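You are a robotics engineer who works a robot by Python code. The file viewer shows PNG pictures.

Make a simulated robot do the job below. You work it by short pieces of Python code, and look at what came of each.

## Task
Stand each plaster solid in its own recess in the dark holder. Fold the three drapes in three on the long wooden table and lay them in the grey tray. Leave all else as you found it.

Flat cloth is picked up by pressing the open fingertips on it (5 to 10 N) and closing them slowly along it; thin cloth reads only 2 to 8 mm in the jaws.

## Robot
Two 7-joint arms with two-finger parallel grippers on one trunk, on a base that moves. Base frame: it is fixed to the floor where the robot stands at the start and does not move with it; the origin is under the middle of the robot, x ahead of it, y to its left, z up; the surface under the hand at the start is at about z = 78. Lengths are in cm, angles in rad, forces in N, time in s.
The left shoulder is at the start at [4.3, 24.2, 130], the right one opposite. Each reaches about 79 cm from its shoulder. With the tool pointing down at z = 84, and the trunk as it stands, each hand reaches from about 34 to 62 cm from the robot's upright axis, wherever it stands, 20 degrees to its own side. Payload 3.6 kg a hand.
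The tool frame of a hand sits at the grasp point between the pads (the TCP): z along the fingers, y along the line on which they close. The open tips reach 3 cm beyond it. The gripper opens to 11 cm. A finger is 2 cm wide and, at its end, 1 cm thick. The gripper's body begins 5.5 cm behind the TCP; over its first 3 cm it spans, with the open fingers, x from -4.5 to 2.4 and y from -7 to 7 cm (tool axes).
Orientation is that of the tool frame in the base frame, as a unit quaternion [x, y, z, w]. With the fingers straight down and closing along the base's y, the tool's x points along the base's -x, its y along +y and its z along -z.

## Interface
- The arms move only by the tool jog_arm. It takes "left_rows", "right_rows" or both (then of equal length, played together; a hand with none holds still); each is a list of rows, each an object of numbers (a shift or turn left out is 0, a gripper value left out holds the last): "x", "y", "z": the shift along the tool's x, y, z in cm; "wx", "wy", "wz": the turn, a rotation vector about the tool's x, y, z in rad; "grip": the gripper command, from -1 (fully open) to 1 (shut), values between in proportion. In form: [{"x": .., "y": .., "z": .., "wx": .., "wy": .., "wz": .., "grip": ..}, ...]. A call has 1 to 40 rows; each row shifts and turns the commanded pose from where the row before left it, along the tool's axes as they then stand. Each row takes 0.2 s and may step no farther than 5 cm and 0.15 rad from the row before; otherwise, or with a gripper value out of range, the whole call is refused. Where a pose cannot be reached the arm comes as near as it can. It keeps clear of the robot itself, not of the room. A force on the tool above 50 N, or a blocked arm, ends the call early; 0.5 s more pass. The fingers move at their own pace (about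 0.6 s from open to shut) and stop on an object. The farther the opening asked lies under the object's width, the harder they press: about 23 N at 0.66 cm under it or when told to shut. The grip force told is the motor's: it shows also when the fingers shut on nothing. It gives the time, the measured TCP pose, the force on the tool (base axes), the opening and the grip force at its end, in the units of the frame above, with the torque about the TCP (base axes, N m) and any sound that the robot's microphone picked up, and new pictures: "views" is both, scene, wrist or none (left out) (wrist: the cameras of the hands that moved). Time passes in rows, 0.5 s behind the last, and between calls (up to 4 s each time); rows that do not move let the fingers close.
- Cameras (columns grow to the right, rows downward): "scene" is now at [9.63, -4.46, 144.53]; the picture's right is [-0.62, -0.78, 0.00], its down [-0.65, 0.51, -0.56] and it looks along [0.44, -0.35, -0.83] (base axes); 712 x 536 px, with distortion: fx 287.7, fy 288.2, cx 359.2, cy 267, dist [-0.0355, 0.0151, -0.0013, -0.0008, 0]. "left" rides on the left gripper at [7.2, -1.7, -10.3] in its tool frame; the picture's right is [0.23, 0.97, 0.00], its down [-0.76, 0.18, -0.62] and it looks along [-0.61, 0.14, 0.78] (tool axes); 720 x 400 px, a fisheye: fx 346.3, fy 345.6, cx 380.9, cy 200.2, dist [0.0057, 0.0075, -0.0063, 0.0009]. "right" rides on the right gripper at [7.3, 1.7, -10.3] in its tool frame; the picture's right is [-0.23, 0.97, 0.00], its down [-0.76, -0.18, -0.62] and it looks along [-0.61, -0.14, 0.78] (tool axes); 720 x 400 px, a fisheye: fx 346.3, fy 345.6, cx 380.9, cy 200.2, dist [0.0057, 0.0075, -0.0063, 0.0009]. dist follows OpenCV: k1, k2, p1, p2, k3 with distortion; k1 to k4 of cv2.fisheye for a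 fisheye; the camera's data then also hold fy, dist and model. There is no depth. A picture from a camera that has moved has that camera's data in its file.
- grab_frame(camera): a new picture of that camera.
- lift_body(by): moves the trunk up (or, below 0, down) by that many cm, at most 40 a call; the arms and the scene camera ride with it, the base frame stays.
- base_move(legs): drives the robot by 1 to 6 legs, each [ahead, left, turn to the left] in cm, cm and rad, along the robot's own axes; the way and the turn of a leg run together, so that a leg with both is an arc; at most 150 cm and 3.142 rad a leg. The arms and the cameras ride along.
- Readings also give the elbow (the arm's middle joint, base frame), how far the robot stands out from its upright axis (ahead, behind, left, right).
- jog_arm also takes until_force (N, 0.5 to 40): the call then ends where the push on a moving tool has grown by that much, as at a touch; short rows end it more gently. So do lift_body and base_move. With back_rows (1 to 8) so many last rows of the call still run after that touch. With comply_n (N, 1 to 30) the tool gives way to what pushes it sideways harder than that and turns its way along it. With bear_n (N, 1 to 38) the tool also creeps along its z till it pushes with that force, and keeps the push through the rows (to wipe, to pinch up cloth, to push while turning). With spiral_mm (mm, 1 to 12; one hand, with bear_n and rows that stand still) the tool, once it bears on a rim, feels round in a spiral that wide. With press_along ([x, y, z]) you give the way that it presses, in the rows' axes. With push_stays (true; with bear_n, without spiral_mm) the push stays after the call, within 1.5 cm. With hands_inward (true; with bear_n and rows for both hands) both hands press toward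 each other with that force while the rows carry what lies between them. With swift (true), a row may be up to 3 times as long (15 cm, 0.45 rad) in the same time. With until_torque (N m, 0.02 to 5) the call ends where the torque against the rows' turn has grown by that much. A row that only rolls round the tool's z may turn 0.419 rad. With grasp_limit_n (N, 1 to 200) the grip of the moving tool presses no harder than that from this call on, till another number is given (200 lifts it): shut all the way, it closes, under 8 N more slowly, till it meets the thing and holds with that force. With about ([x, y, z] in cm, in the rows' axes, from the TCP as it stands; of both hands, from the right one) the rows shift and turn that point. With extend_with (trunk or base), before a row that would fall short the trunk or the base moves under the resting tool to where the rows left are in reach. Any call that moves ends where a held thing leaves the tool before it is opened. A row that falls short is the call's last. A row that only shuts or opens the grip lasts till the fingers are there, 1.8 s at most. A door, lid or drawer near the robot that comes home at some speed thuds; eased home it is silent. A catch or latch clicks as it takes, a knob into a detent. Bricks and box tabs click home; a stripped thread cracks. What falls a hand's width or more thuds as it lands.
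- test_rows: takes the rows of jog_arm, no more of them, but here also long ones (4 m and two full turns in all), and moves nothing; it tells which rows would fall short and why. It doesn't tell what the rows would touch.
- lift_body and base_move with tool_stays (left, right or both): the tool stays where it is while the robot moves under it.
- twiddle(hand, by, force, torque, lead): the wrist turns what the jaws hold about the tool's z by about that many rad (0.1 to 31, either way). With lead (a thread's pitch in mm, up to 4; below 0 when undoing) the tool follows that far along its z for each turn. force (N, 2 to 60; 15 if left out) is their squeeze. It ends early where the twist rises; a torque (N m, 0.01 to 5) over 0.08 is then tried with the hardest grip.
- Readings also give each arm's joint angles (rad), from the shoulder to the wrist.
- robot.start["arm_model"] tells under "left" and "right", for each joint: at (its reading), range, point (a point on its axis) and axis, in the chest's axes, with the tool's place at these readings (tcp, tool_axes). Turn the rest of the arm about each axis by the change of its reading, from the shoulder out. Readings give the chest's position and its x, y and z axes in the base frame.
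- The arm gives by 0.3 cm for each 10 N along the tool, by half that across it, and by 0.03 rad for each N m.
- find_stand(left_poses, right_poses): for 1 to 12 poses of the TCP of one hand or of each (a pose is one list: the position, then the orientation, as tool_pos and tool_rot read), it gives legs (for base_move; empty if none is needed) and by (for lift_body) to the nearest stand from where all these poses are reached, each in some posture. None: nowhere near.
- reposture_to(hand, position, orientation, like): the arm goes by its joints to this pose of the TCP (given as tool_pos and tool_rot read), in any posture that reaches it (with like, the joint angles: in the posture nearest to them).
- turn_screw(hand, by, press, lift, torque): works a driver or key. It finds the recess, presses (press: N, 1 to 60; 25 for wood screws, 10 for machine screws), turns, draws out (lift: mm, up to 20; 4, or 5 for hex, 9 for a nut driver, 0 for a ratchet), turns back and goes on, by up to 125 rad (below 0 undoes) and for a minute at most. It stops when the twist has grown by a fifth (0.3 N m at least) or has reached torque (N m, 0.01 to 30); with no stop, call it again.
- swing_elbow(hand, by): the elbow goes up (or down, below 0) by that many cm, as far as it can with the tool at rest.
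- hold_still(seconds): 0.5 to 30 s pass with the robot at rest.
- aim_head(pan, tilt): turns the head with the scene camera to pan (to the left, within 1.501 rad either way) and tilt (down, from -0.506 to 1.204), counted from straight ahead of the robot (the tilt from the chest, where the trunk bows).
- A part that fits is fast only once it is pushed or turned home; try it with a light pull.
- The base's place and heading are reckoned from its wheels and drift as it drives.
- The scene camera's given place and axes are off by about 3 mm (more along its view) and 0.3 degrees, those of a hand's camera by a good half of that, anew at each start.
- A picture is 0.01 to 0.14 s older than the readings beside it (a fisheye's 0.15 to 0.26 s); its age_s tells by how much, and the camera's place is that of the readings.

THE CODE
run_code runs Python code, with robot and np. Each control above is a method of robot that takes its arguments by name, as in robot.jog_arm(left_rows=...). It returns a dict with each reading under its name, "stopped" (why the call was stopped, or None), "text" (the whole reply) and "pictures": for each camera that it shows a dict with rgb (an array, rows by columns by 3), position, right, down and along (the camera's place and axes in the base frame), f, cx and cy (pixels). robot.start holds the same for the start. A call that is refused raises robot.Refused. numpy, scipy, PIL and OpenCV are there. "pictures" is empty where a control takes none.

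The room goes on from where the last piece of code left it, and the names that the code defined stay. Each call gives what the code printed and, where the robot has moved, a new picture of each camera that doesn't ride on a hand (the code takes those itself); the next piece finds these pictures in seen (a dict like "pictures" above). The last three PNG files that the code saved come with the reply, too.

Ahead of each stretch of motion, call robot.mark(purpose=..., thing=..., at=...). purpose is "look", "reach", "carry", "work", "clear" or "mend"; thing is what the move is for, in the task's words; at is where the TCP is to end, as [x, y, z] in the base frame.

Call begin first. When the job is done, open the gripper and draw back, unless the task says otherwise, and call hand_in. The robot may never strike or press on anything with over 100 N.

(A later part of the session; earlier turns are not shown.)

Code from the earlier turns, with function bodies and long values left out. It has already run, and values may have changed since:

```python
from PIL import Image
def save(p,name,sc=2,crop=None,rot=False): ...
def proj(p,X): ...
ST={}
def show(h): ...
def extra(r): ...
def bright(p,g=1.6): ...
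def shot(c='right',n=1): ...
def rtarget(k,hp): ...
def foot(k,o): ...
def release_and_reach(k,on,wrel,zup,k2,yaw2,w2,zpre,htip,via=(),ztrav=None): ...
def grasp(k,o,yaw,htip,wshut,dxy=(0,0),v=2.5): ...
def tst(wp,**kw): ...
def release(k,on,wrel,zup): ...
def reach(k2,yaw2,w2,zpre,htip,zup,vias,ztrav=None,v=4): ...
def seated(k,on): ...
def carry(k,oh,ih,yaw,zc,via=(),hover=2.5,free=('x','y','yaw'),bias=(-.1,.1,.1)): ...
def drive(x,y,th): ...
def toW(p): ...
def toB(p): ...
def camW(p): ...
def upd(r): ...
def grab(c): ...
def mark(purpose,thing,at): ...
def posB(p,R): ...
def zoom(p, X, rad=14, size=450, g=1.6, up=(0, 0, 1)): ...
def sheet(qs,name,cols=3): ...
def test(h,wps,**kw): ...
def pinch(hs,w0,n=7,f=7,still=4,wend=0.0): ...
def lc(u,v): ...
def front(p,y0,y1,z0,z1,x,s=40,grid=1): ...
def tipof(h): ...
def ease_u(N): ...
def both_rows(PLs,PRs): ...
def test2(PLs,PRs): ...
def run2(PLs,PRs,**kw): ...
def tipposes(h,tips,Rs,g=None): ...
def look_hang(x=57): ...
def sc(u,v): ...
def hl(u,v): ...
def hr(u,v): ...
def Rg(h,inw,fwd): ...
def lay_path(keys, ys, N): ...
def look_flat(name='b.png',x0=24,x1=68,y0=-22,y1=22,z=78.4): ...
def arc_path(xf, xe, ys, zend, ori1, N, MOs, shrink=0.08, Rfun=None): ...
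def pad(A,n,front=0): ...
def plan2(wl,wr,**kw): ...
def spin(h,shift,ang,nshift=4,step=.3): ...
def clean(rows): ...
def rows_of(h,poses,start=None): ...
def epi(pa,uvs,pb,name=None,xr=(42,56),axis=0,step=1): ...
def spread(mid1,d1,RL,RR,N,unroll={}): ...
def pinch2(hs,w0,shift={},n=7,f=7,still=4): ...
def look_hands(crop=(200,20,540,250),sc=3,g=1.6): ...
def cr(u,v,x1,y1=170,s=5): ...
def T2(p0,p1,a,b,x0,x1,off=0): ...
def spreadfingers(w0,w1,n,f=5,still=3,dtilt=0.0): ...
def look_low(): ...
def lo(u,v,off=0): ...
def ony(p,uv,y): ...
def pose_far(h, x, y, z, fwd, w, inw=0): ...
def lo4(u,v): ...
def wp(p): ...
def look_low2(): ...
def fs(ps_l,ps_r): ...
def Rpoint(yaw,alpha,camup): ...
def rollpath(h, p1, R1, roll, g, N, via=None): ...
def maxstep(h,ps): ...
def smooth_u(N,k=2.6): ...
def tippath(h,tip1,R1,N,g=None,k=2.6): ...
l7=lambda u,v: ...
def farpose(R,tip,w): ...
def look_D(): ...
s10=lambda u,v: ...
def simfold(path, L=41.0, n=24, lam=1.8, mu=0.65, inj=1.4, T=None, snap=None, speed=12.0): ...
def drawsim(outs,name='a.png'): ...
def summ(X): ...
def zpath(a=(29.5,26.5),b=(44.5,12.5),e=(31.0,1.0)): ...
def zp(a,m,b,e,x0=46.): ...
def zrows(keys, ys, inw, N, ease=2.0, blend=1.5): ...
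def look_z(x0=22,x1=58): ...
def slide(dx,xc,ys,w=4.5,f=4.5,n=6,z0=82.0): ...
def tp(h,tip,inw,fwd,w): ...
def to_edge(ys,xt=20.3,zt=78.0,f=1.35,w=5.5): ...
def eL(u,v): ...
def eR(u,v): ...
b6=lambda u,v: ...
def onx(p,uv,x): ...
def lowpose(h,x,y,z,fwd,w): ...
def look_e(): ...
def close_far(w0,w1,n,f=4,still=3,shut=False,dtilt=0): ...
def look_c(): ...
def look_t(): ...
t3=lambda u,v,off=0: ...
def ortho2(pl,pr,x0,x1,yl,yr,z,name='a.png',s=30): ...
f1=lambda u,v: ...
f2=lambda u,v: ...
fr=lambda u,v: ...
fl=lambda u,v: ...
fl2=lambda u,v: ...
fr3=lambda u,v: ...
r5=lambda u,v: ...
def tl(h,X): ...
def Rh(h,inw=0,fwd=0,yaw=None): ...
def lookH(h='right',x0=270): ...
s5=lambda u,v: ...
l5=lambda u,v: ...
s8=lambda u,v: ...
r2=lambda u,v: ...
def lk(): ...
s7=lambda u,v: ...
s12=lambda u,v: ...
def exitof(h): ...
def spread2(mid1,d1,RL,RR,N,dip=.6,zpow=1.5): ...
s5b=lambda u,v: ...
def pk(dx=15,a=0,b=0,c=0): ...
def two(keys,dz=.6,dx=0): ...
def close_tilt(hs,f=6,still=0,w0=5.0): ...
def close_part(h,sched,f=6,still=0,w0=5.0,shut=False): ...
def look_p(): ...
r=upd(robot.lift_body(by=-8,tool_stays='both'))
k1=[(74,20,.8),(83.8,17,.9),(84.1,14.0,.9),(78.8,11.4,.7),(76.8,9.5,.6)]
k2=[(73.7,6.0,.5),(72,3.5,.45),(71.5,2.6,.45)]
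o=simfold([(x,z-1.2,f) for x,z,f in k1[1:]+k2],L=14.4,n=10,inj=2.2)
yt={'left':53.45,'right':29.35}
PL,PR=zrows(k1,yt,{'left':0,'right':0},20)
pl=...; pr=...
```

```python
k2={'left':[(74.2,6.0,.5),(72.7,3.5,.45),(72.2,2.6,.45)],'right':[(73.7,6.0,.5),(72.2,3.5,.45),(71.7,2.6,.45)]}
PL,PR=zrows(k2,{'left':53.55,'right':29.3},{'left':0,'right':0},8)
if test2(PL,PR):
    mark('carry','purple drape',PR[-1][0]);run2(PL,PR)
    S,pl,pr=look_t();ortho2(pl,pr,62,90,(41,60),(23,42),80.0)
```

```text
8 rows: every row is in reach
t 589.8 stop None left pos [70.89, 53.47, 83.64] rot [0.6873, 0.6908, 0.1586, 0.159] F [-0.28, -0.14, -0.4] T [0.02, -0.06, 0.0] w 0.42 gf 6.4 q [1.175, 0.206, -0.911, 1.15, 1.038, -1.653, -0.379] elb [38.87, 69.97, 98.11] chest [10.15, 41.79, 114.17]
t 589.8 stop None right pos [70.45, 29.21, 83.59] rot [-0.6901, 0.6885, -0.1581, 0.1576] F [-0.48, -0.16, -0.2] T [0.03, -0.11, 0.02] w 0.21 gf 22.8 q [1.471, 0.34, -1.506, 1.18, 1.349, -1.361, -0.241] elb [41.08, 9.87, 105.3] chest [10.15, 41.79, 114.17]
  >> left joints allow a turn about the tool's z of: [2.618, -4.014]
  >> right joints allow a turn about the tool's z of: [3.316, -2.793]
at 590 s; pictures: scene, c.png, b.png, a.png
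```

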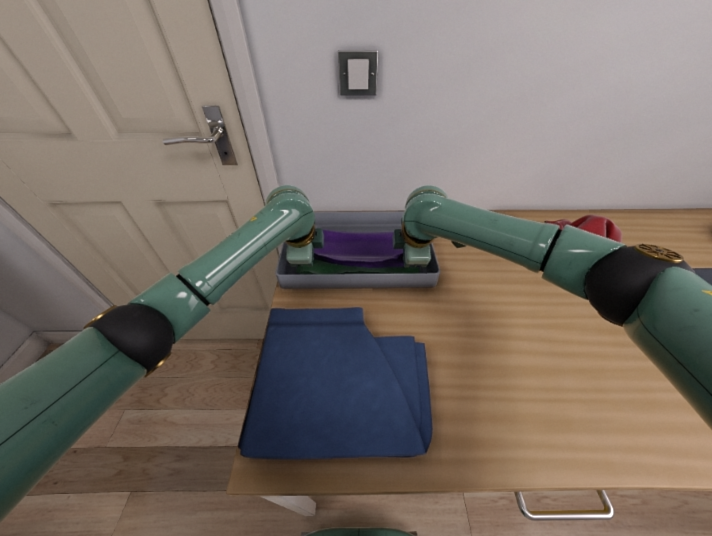

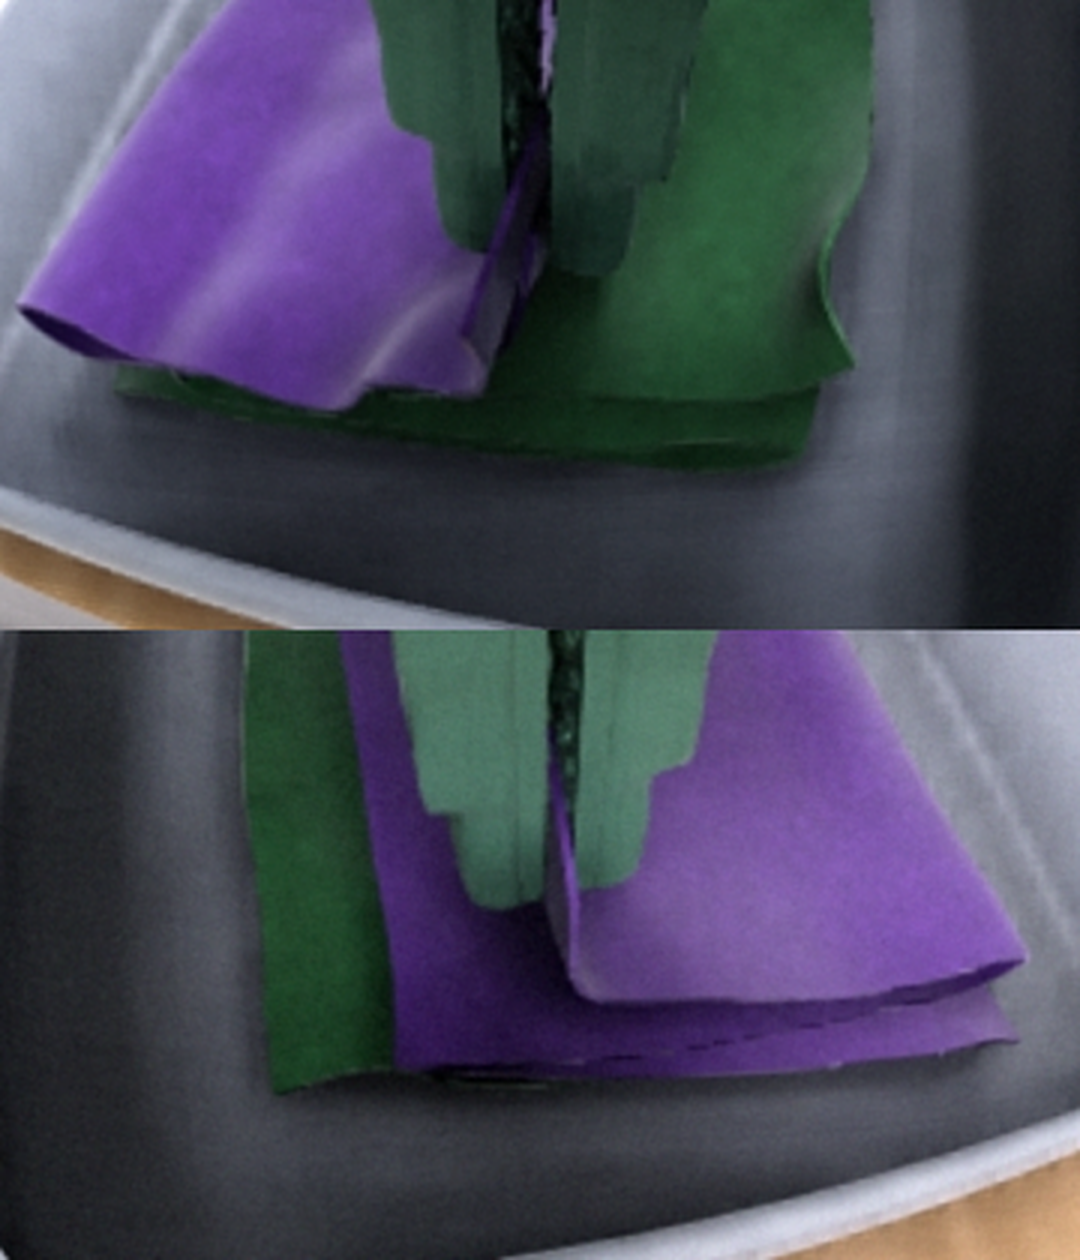

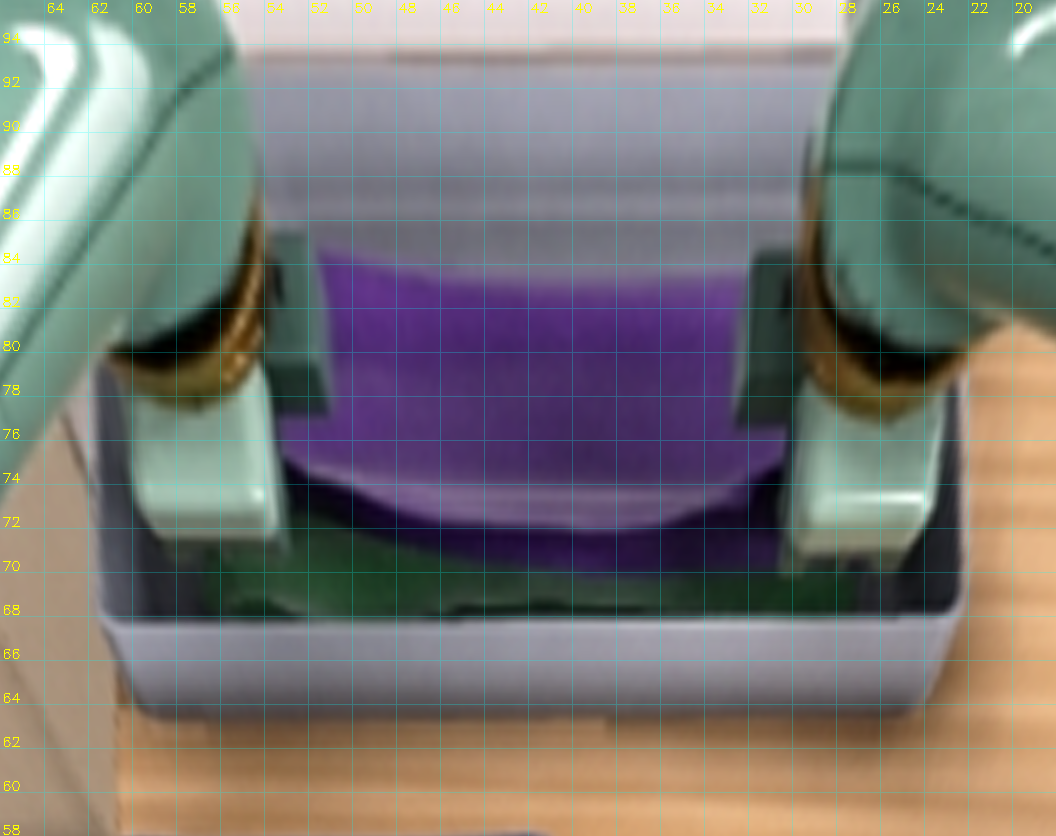

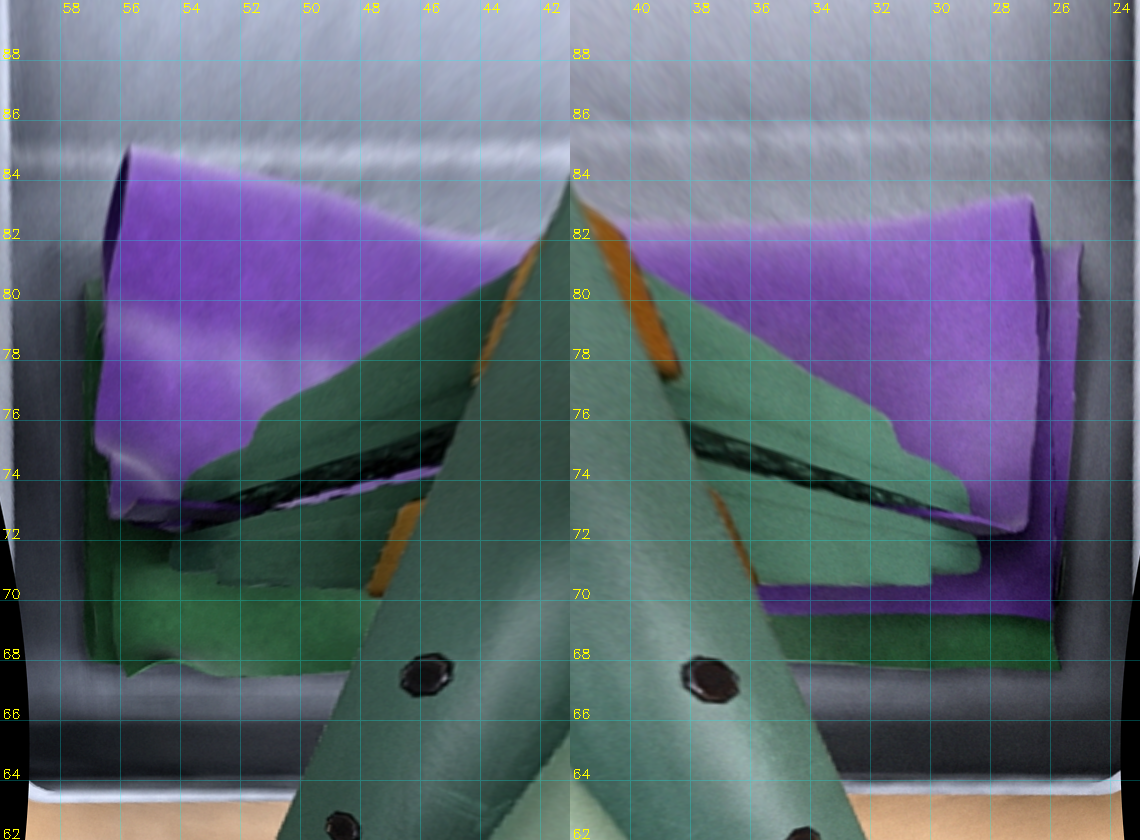

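```python
P={}
for h,dxs,w0 in(('left',(-.5,-1.0,-1.2),.42),('right',(.1,.2,.2),.21)):
    t=tipof(h);q=[tp(h,t+[d,0,-.1*i],0,.45,0) for i,d in enumerate(dxs)];t=t+[dxs[-1],0,-.2]
    for dz,f,w in((0,.42,1.1),(0,.33,2.1),(0,.24,3.0),(.5,.2,3.4),(2,.2,3.5),(4.5,.24,3.5),(7,.3,3.5),(8.5,.36,3.5),(9,.38,3.5)):
        q.append(pose_far(h,t[0]+w0/2-max(0,dz-4)*.6,t[1],t[2]+dz+w*np.sin(f)*.7,f,w))
    P[h]=q;print(maxstep(h,q))
if test2(P['left'],P['right']):
    mark('clear','purple drape',P['right'][-1][0]);run2(P['left'],P['right'])
    S,pl,pr=look_t();ortho2(pl,pr,62,90,(41,60),(23,42),80.0)
```

```text
(np.float64(0.09000000000000002), np.float64(2.986620522210777))
(np.float64(0.09000000000000002), np.float64(2.986620522210777))
12 rows: every row is in reach
t 592.9 stop None left pos [65.42, 53.48, 92.83] rot [0.6949, 0.6952, 0.1316, 0.1286] F [-0.26, -0.34, -0.7] T [0.05, -0.04, 0.02] w 3.43 gf 0.0 q [1.22, 0.274, -0.831, 1.485, 1.424, -2.199, -0.021] elb [39.38, 72.28, 99.8] chest [10.14, 41.78, 114.24]
t 592.9 stop None right pos [66.33, 29.23, 92.81] rot [-0.6948, 0.6946, -0.1339, 0.13] F [-0.26, -0.34, 0.0] T [0.03, -0.04, 0.01] w 3.35 gf 0.1 q [1.634, 0.442, -1.484, 1.443, 1.634, -1.663, -0.049] elb [41.18, 6.75, 110.41] chest [10.14, 41.78, 114.24]
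  >> left joints allow a turn about the tool's z of: [2.967, -3.665]
  >> right joints allow a turn about the tool's z of: [2.967, -2.967]
at 593 s; pictures: scene, c.png, b.png, a.png
```

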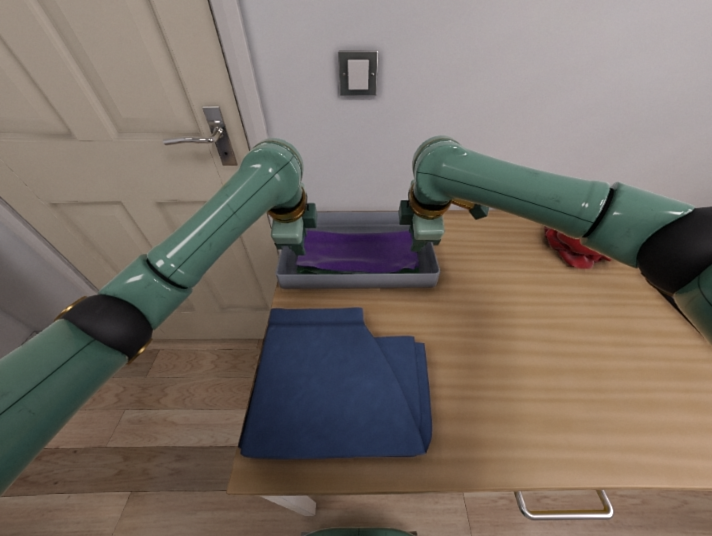

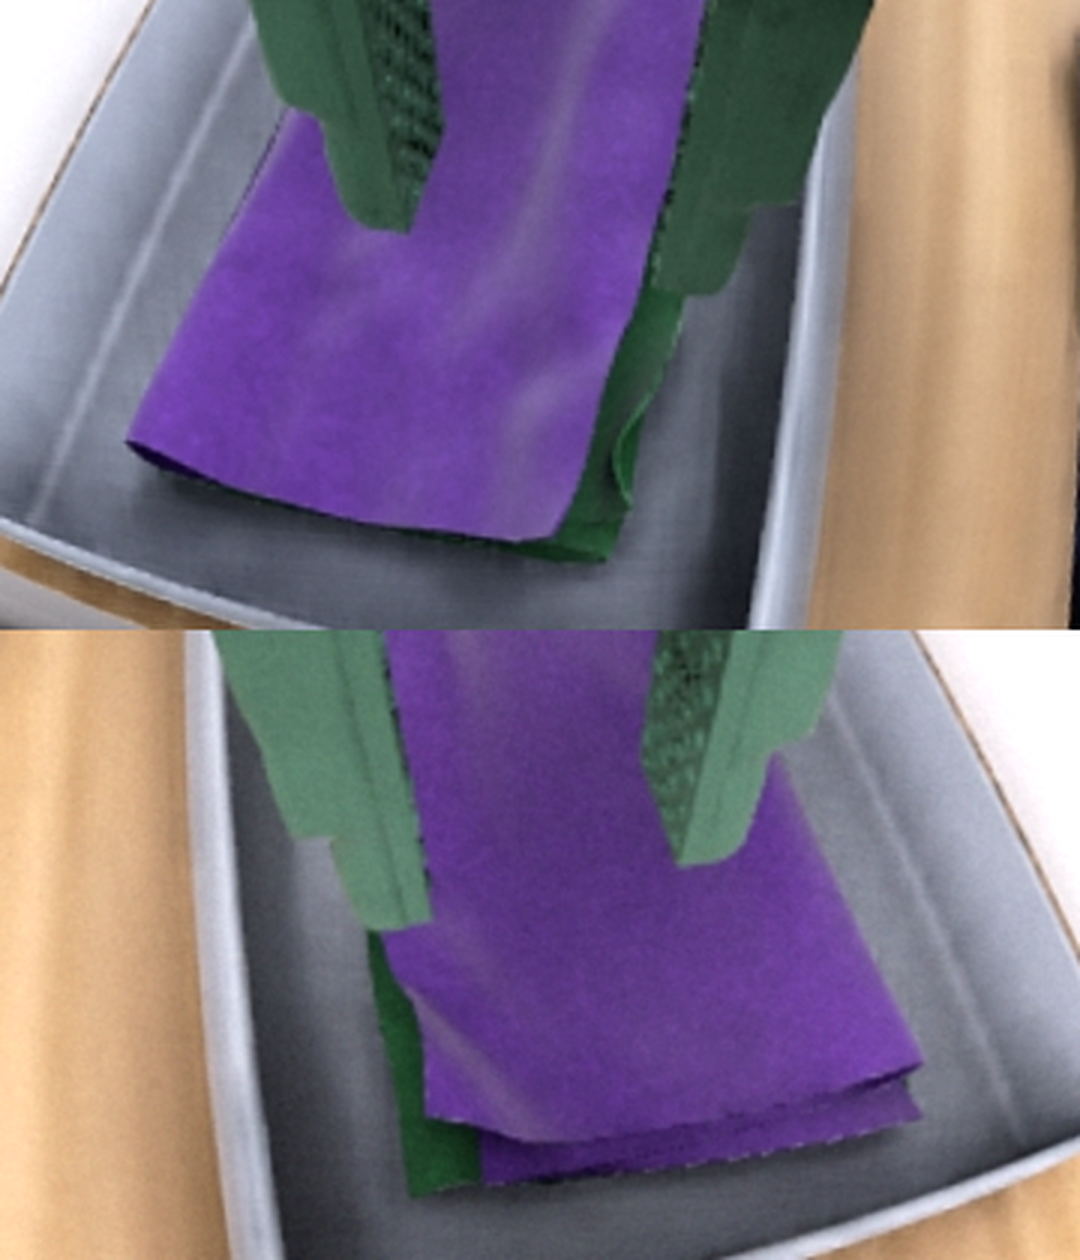

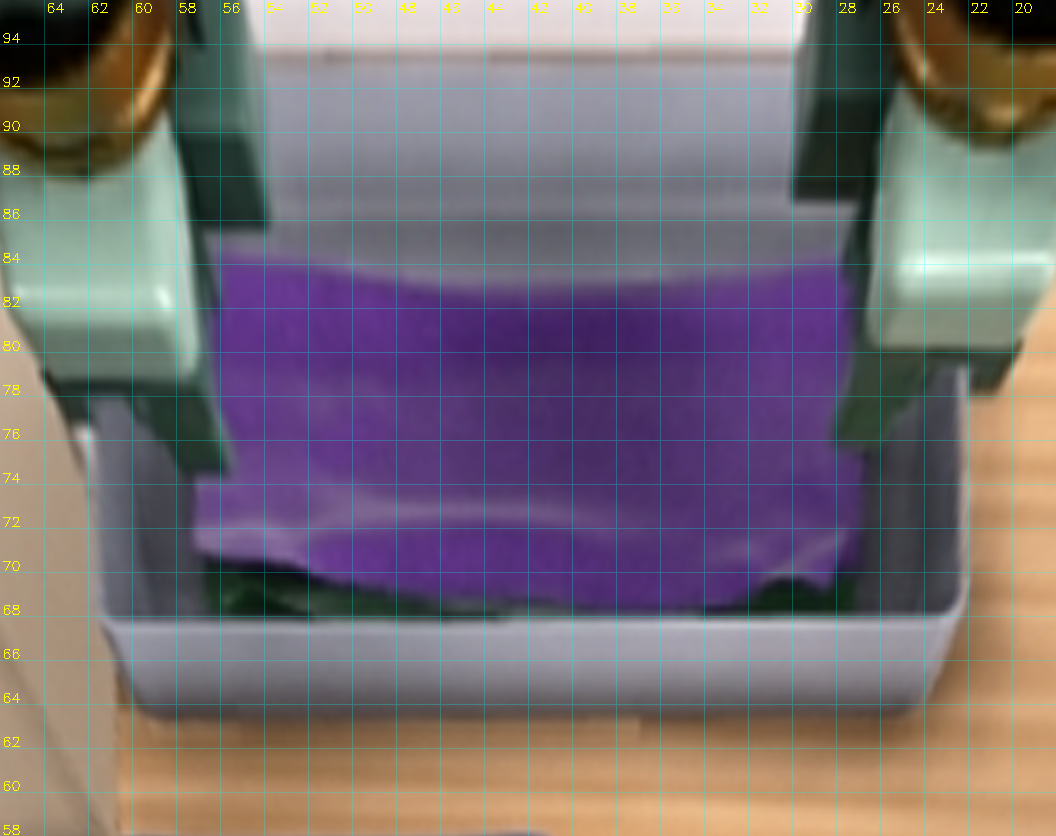

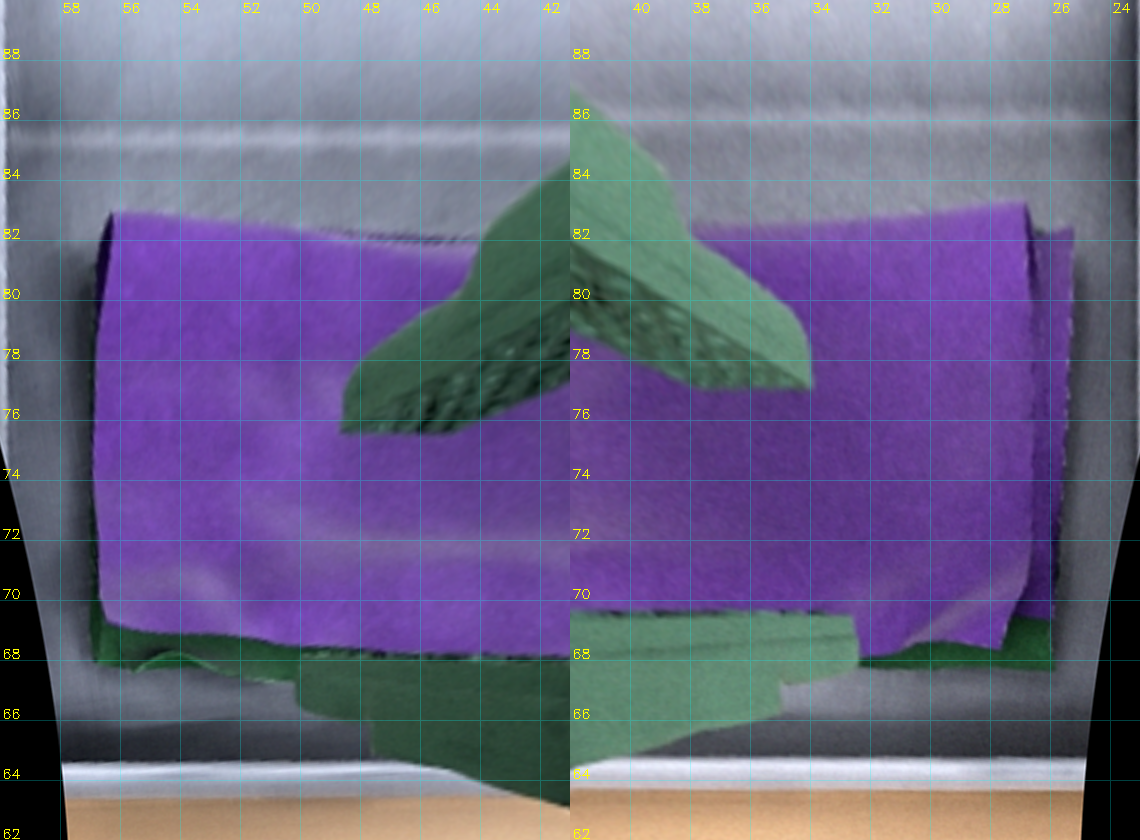

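```python
SR1=shot('scene',8);c=proj(SR1,[79,-18,81])[0].astype(int);CR1=(c[0]-55,c[1]-45);save(bright(SR1,1.7),'b.png',10,crop=(c[0]-55,c[1]-45,c[0]+55,c[1]+45))
mark('reach','red drape',[65.5,-13.5,92.8])
r=upd(robot.base_move(legs=drive(3,-1,0)));extra(r);print(ST['robot x, y, heading']);show('left');show('right')
SR2=shot('scene',8);PLr=shot('left',6);PRr=shot('right',6)
c=proj(SR2,[79,-18,81])[0].astype(int);CR2=(c[0]-55,c[1]-45);save(bright(SR2,1.7),'a.png',10,crop=(c[0]-55,c[1]-45,c[0]+55,c[1]+45))
Image.fromarray(np.vstack([bright(PLr,1.5)['rgb'][::-1,::-1],bright(PRr,1.5)['rgb'][::-1,::-1]])).resize((1440,1600),Image.LANCZOS).save('c.png')
```

```text
[2.99, -0.85, -0.002]
t 596.0 stop None left pos [65.06, 10.97, 92.79] rot [0.6954, 0.6937, 0.1338, 0.1316] F [-0.05, -0.41, -0.8] T [0.04, -0.01, 0.02] w 3.43 gf 0.1 q [1.216, 0.276, -0.831, 1.491, 1.415, -2.192, -0.024] elb [38.95, 29.99, 99.68] chest [9.68, -0.51, 114.24]
t 596.0 stop None right pos [65.87, -13.25, 92.8] rot [-0.6934, 0.6962, -0.1328, 0.1299] F [-0.36, -0.35, -0.1] T [0.02, -0.06, 0.02] w 3.35 gf 0.0 q [1.634, 0.442, -1.484, 1.442, 1.635, -1.665, -0.051] elb [40.59, -35.6, 110.42] chest [9.68, -0.51, 114.24]
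at 596 s; pictures: scene, b.png, a.png, c.png
```

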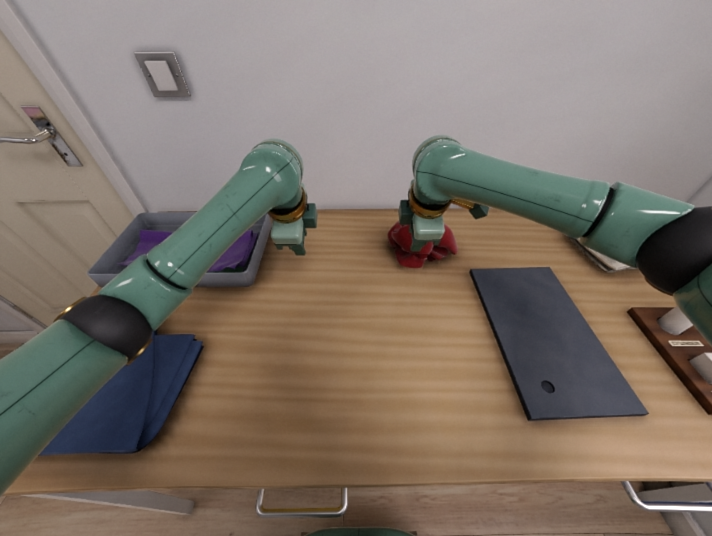

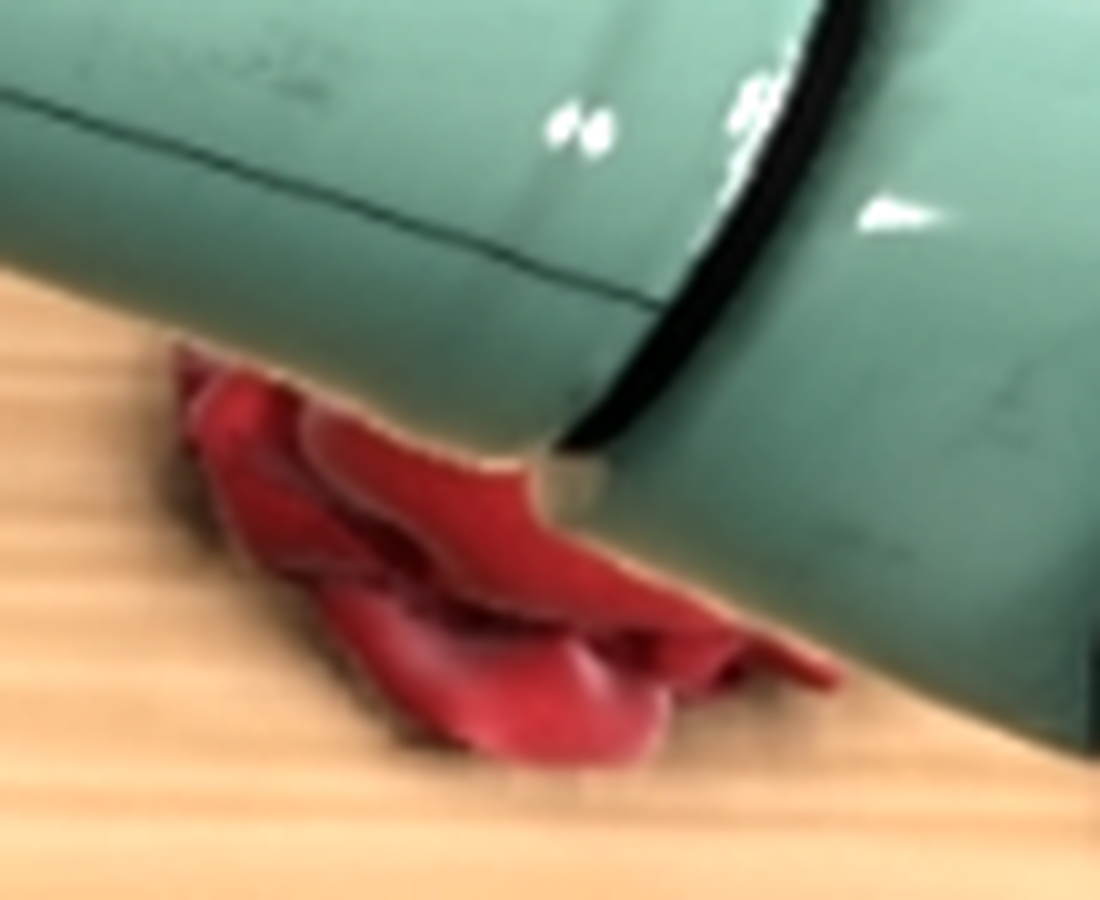

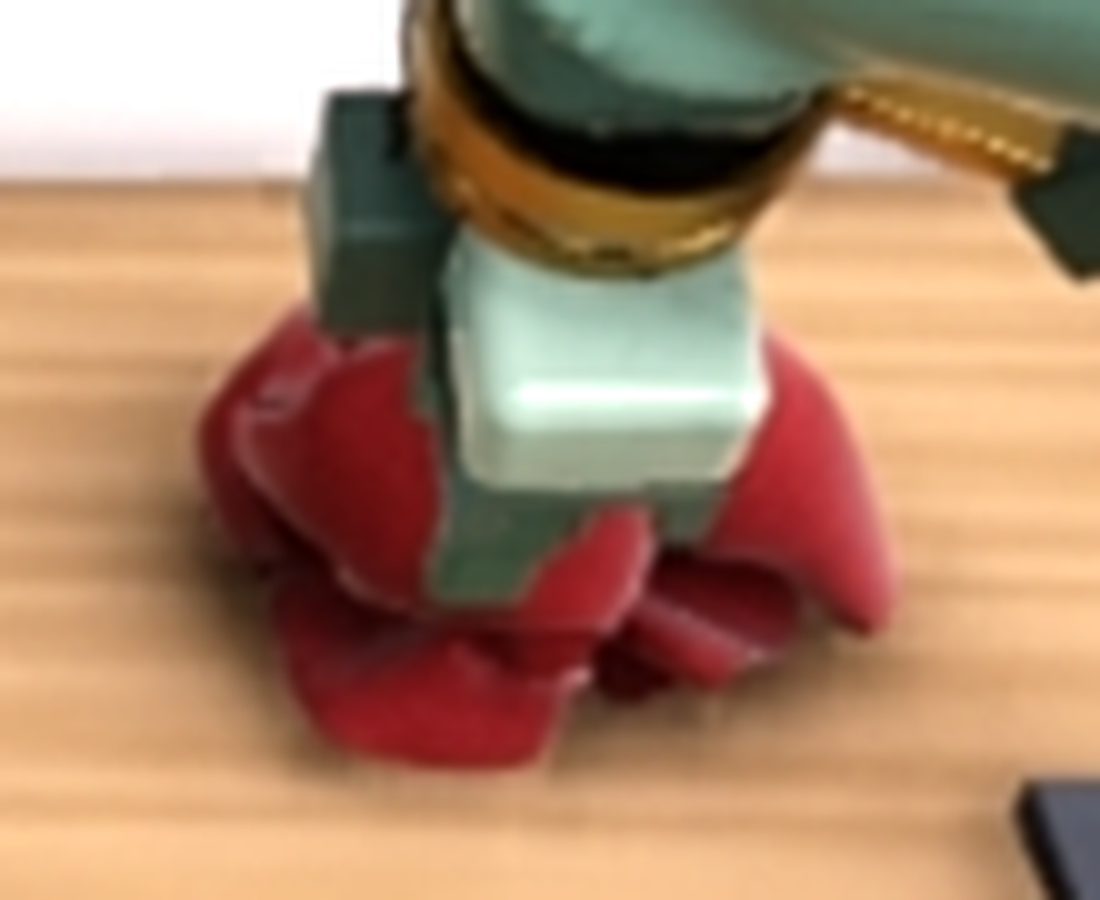

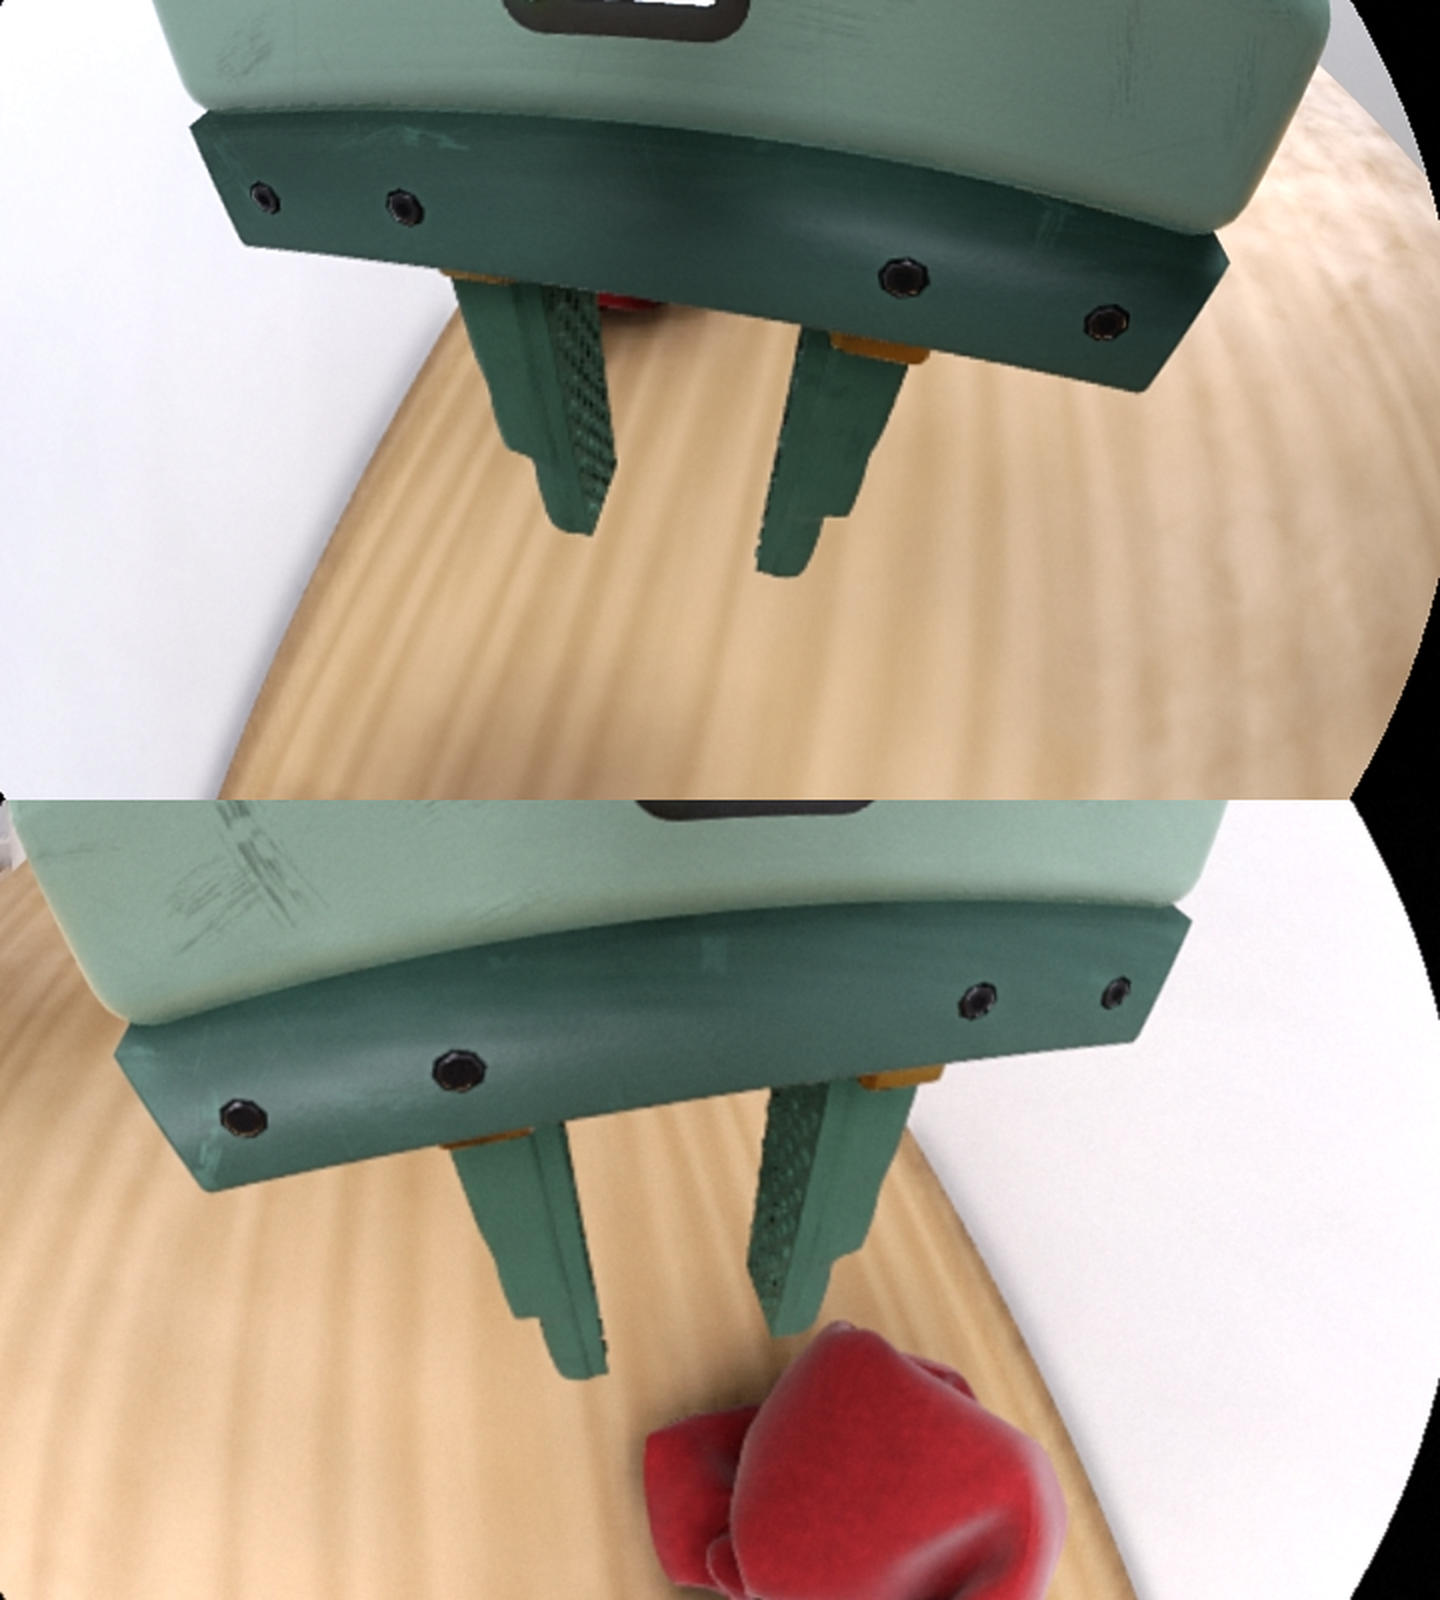

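```python
S=shot('scene',8);pl=shot('left',8);pr=shot('right',8)
c=proj(S,[79,-18,81])[0].astype(int);print(c)
save(bright(S,2.0),'a.png',9,crop=(c[0]-65,c[1]-50,c[0]+65,c[1]+50))
Image.fromarray(bright(pr,1.9)['rgb'][::-1,::-1]).resize((1440,800),Image.LANCZOS).save('b.png')
Image.fromarray(bright(pl,1.9)['rgb'][::-1,::-1]).resize((1440,800),Image.LANCZOS).save('c.png')
show('left');show('right');print(S['position'],pl['position'],pr['position'])
```

```text
[423 236]
t 596.0 stop None left pos [65.06, 10.97, 92.79] rot [0.6954, 0.6937, 0.1338, 0.1316] F [-0.05, -0.41, -0.8] T [0.04, -0.01, 0.02] w 3.43 gf 0.1 q [1.216, 0.276, -0.831, 1.491, 1.415, -2.192, -0.024] elb [38.95, 29.99, 99.68] chest [9.68, -0.51, 114.24]
t 596.0 stop None right pos [65.87, -13.25, 92.8] rot [-0.6934, 0.6962, -0.1328, 0.1299] F [-0.36, -0.35, -0.1] T [0.02, -0.06, 0.02] w 3.35 gf 0.0 q [1.634, 0.442, -1.484, 1.442, 1.635, -1.665, -0.051] elb [40.59, -35.6, 110.42] chest [9.68, -0.51, 114.24]
[ 20.742  -0.596 129.63 ] [ 59.639  18.235 101.81 ] [ 60.453 -20.466 101.89 ]
at 596 s; pictures: a.png, b.png, c.png
```

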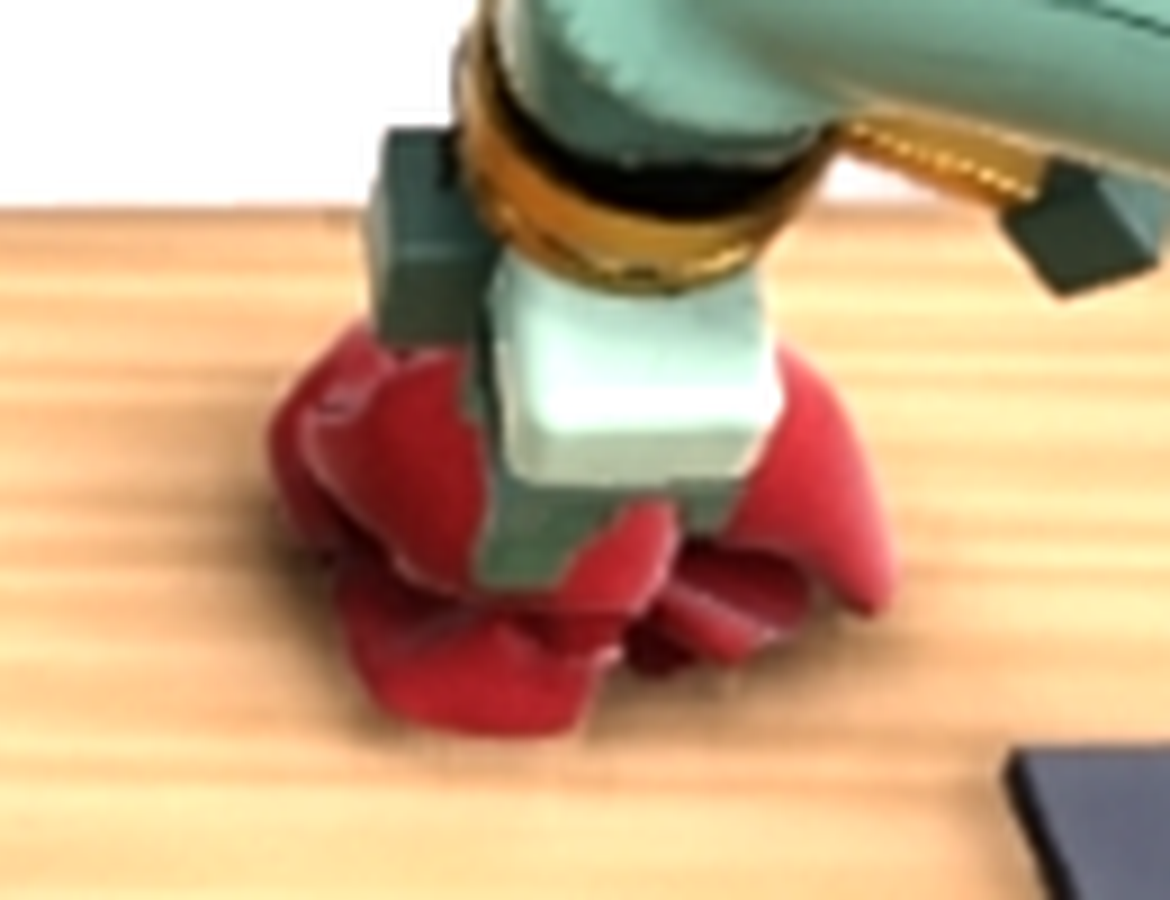

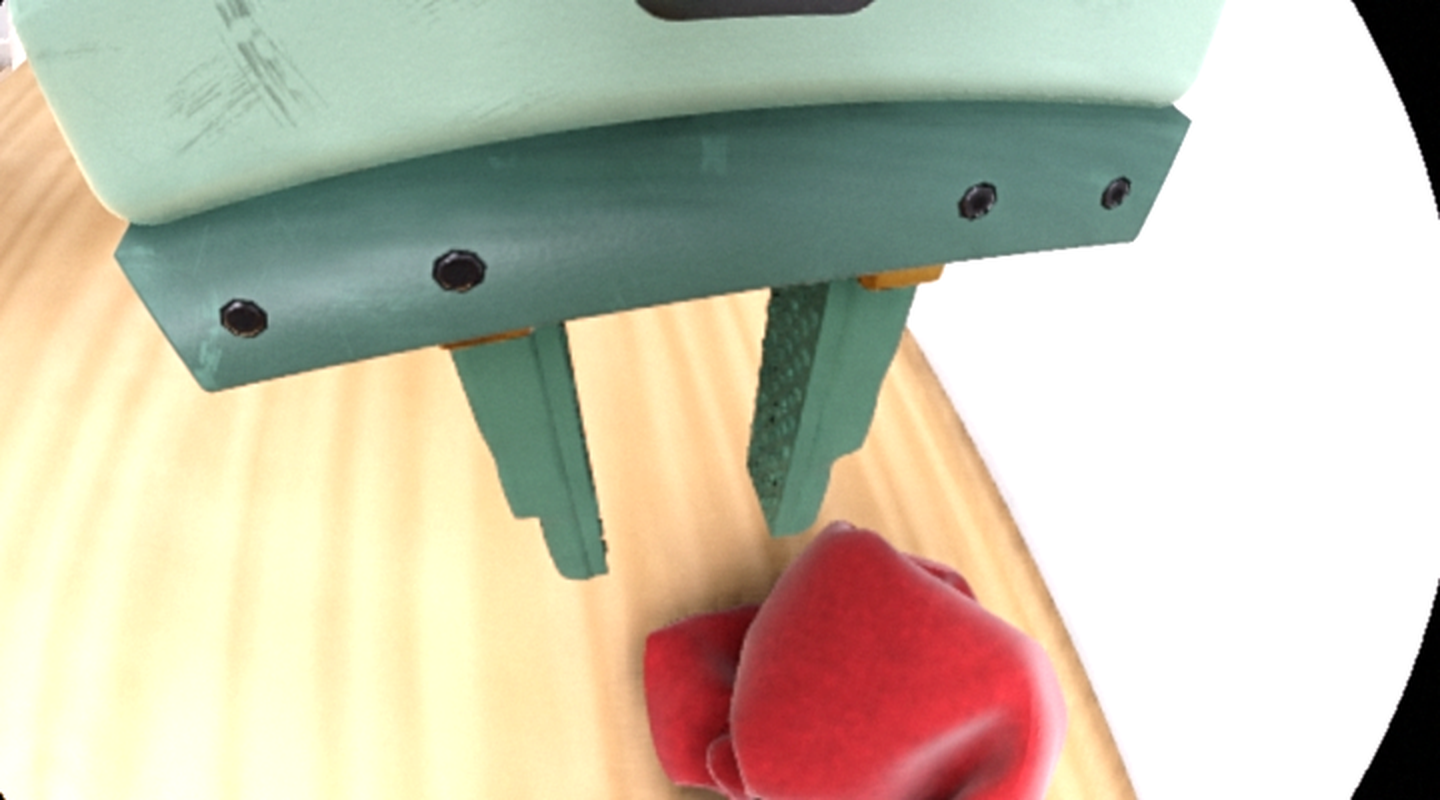

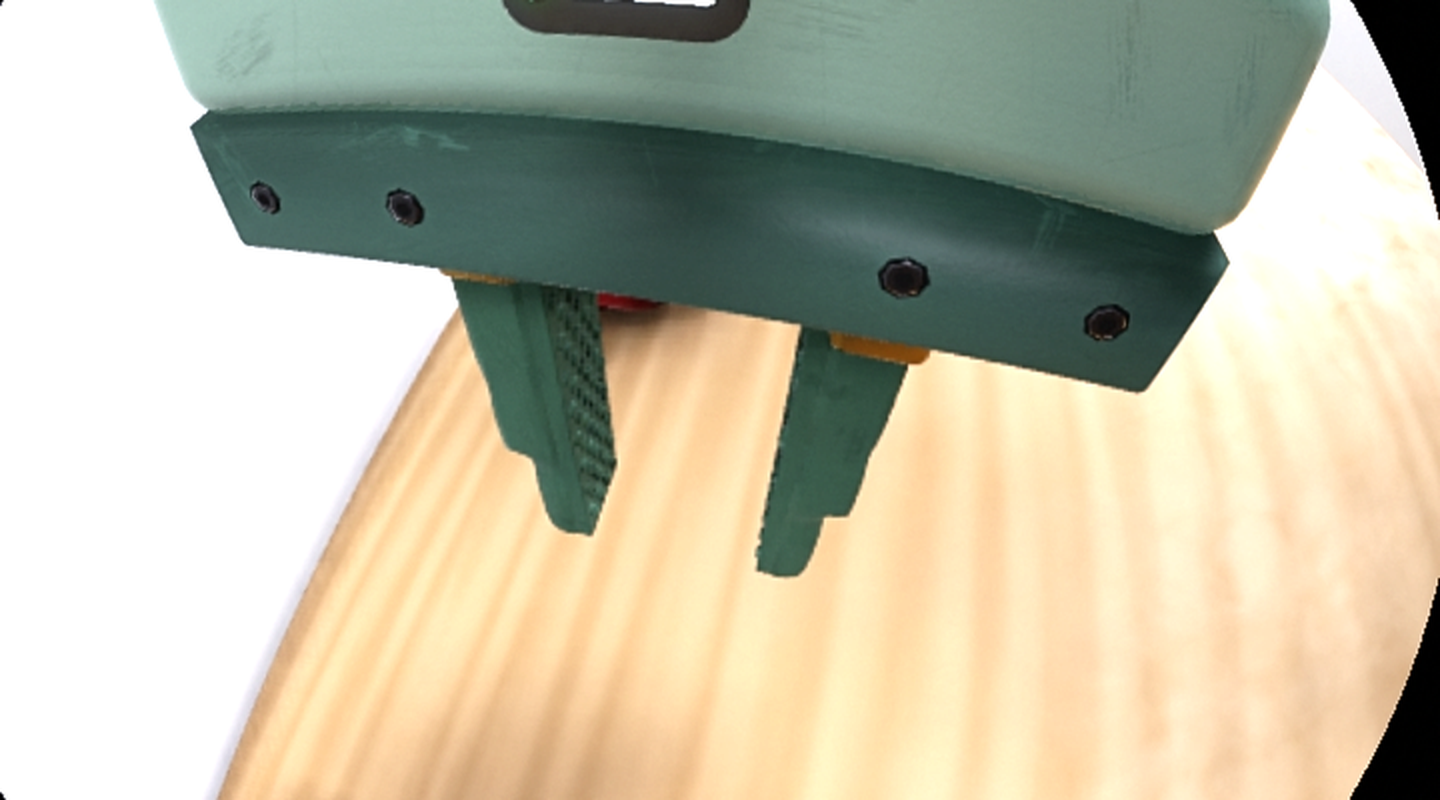

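```python
print(type(SR1),type(SR2),CR1,CR2,type(PLr),type(PRr))
for nm,p,c in(('a.png',SR1,CR1),('b.png',SR2,CR2)):
    cc=proj(p,[79,-18,81])[0].astype(int);print(p['position'],cc)
    save(bright(p,1.9),nm,10,crop=(cc[0]-55,cc[1]-45,cc[0]+55,cc[1]+45))
print(PLr['position'],PRr['position'])
Image.fromarray(np.vstack([bright(PLr,1.7)['rgb'][::-1,::-1],bright(PRr,1.7)['rgb'][::-1,::-1]])).resize((1260,1400),Image.LANCZOS).save('c.png')
```

```text
<class 'dict'> <class 'dict'> (np.int64(527), np.int64(192)) (np.int64(368), np.int64(191)) <class 'dict'> <class 'dict'>
[ 21.177  41.748 129.63 ] [582 237]
[ 20.742  -0.596 129.63 ] [423 236]
[ 59.639  18.235 101.81 ] [ 60.453 -20.466 101.89 ]
at 596 s; pictures: a.png, b.png, c.png
```

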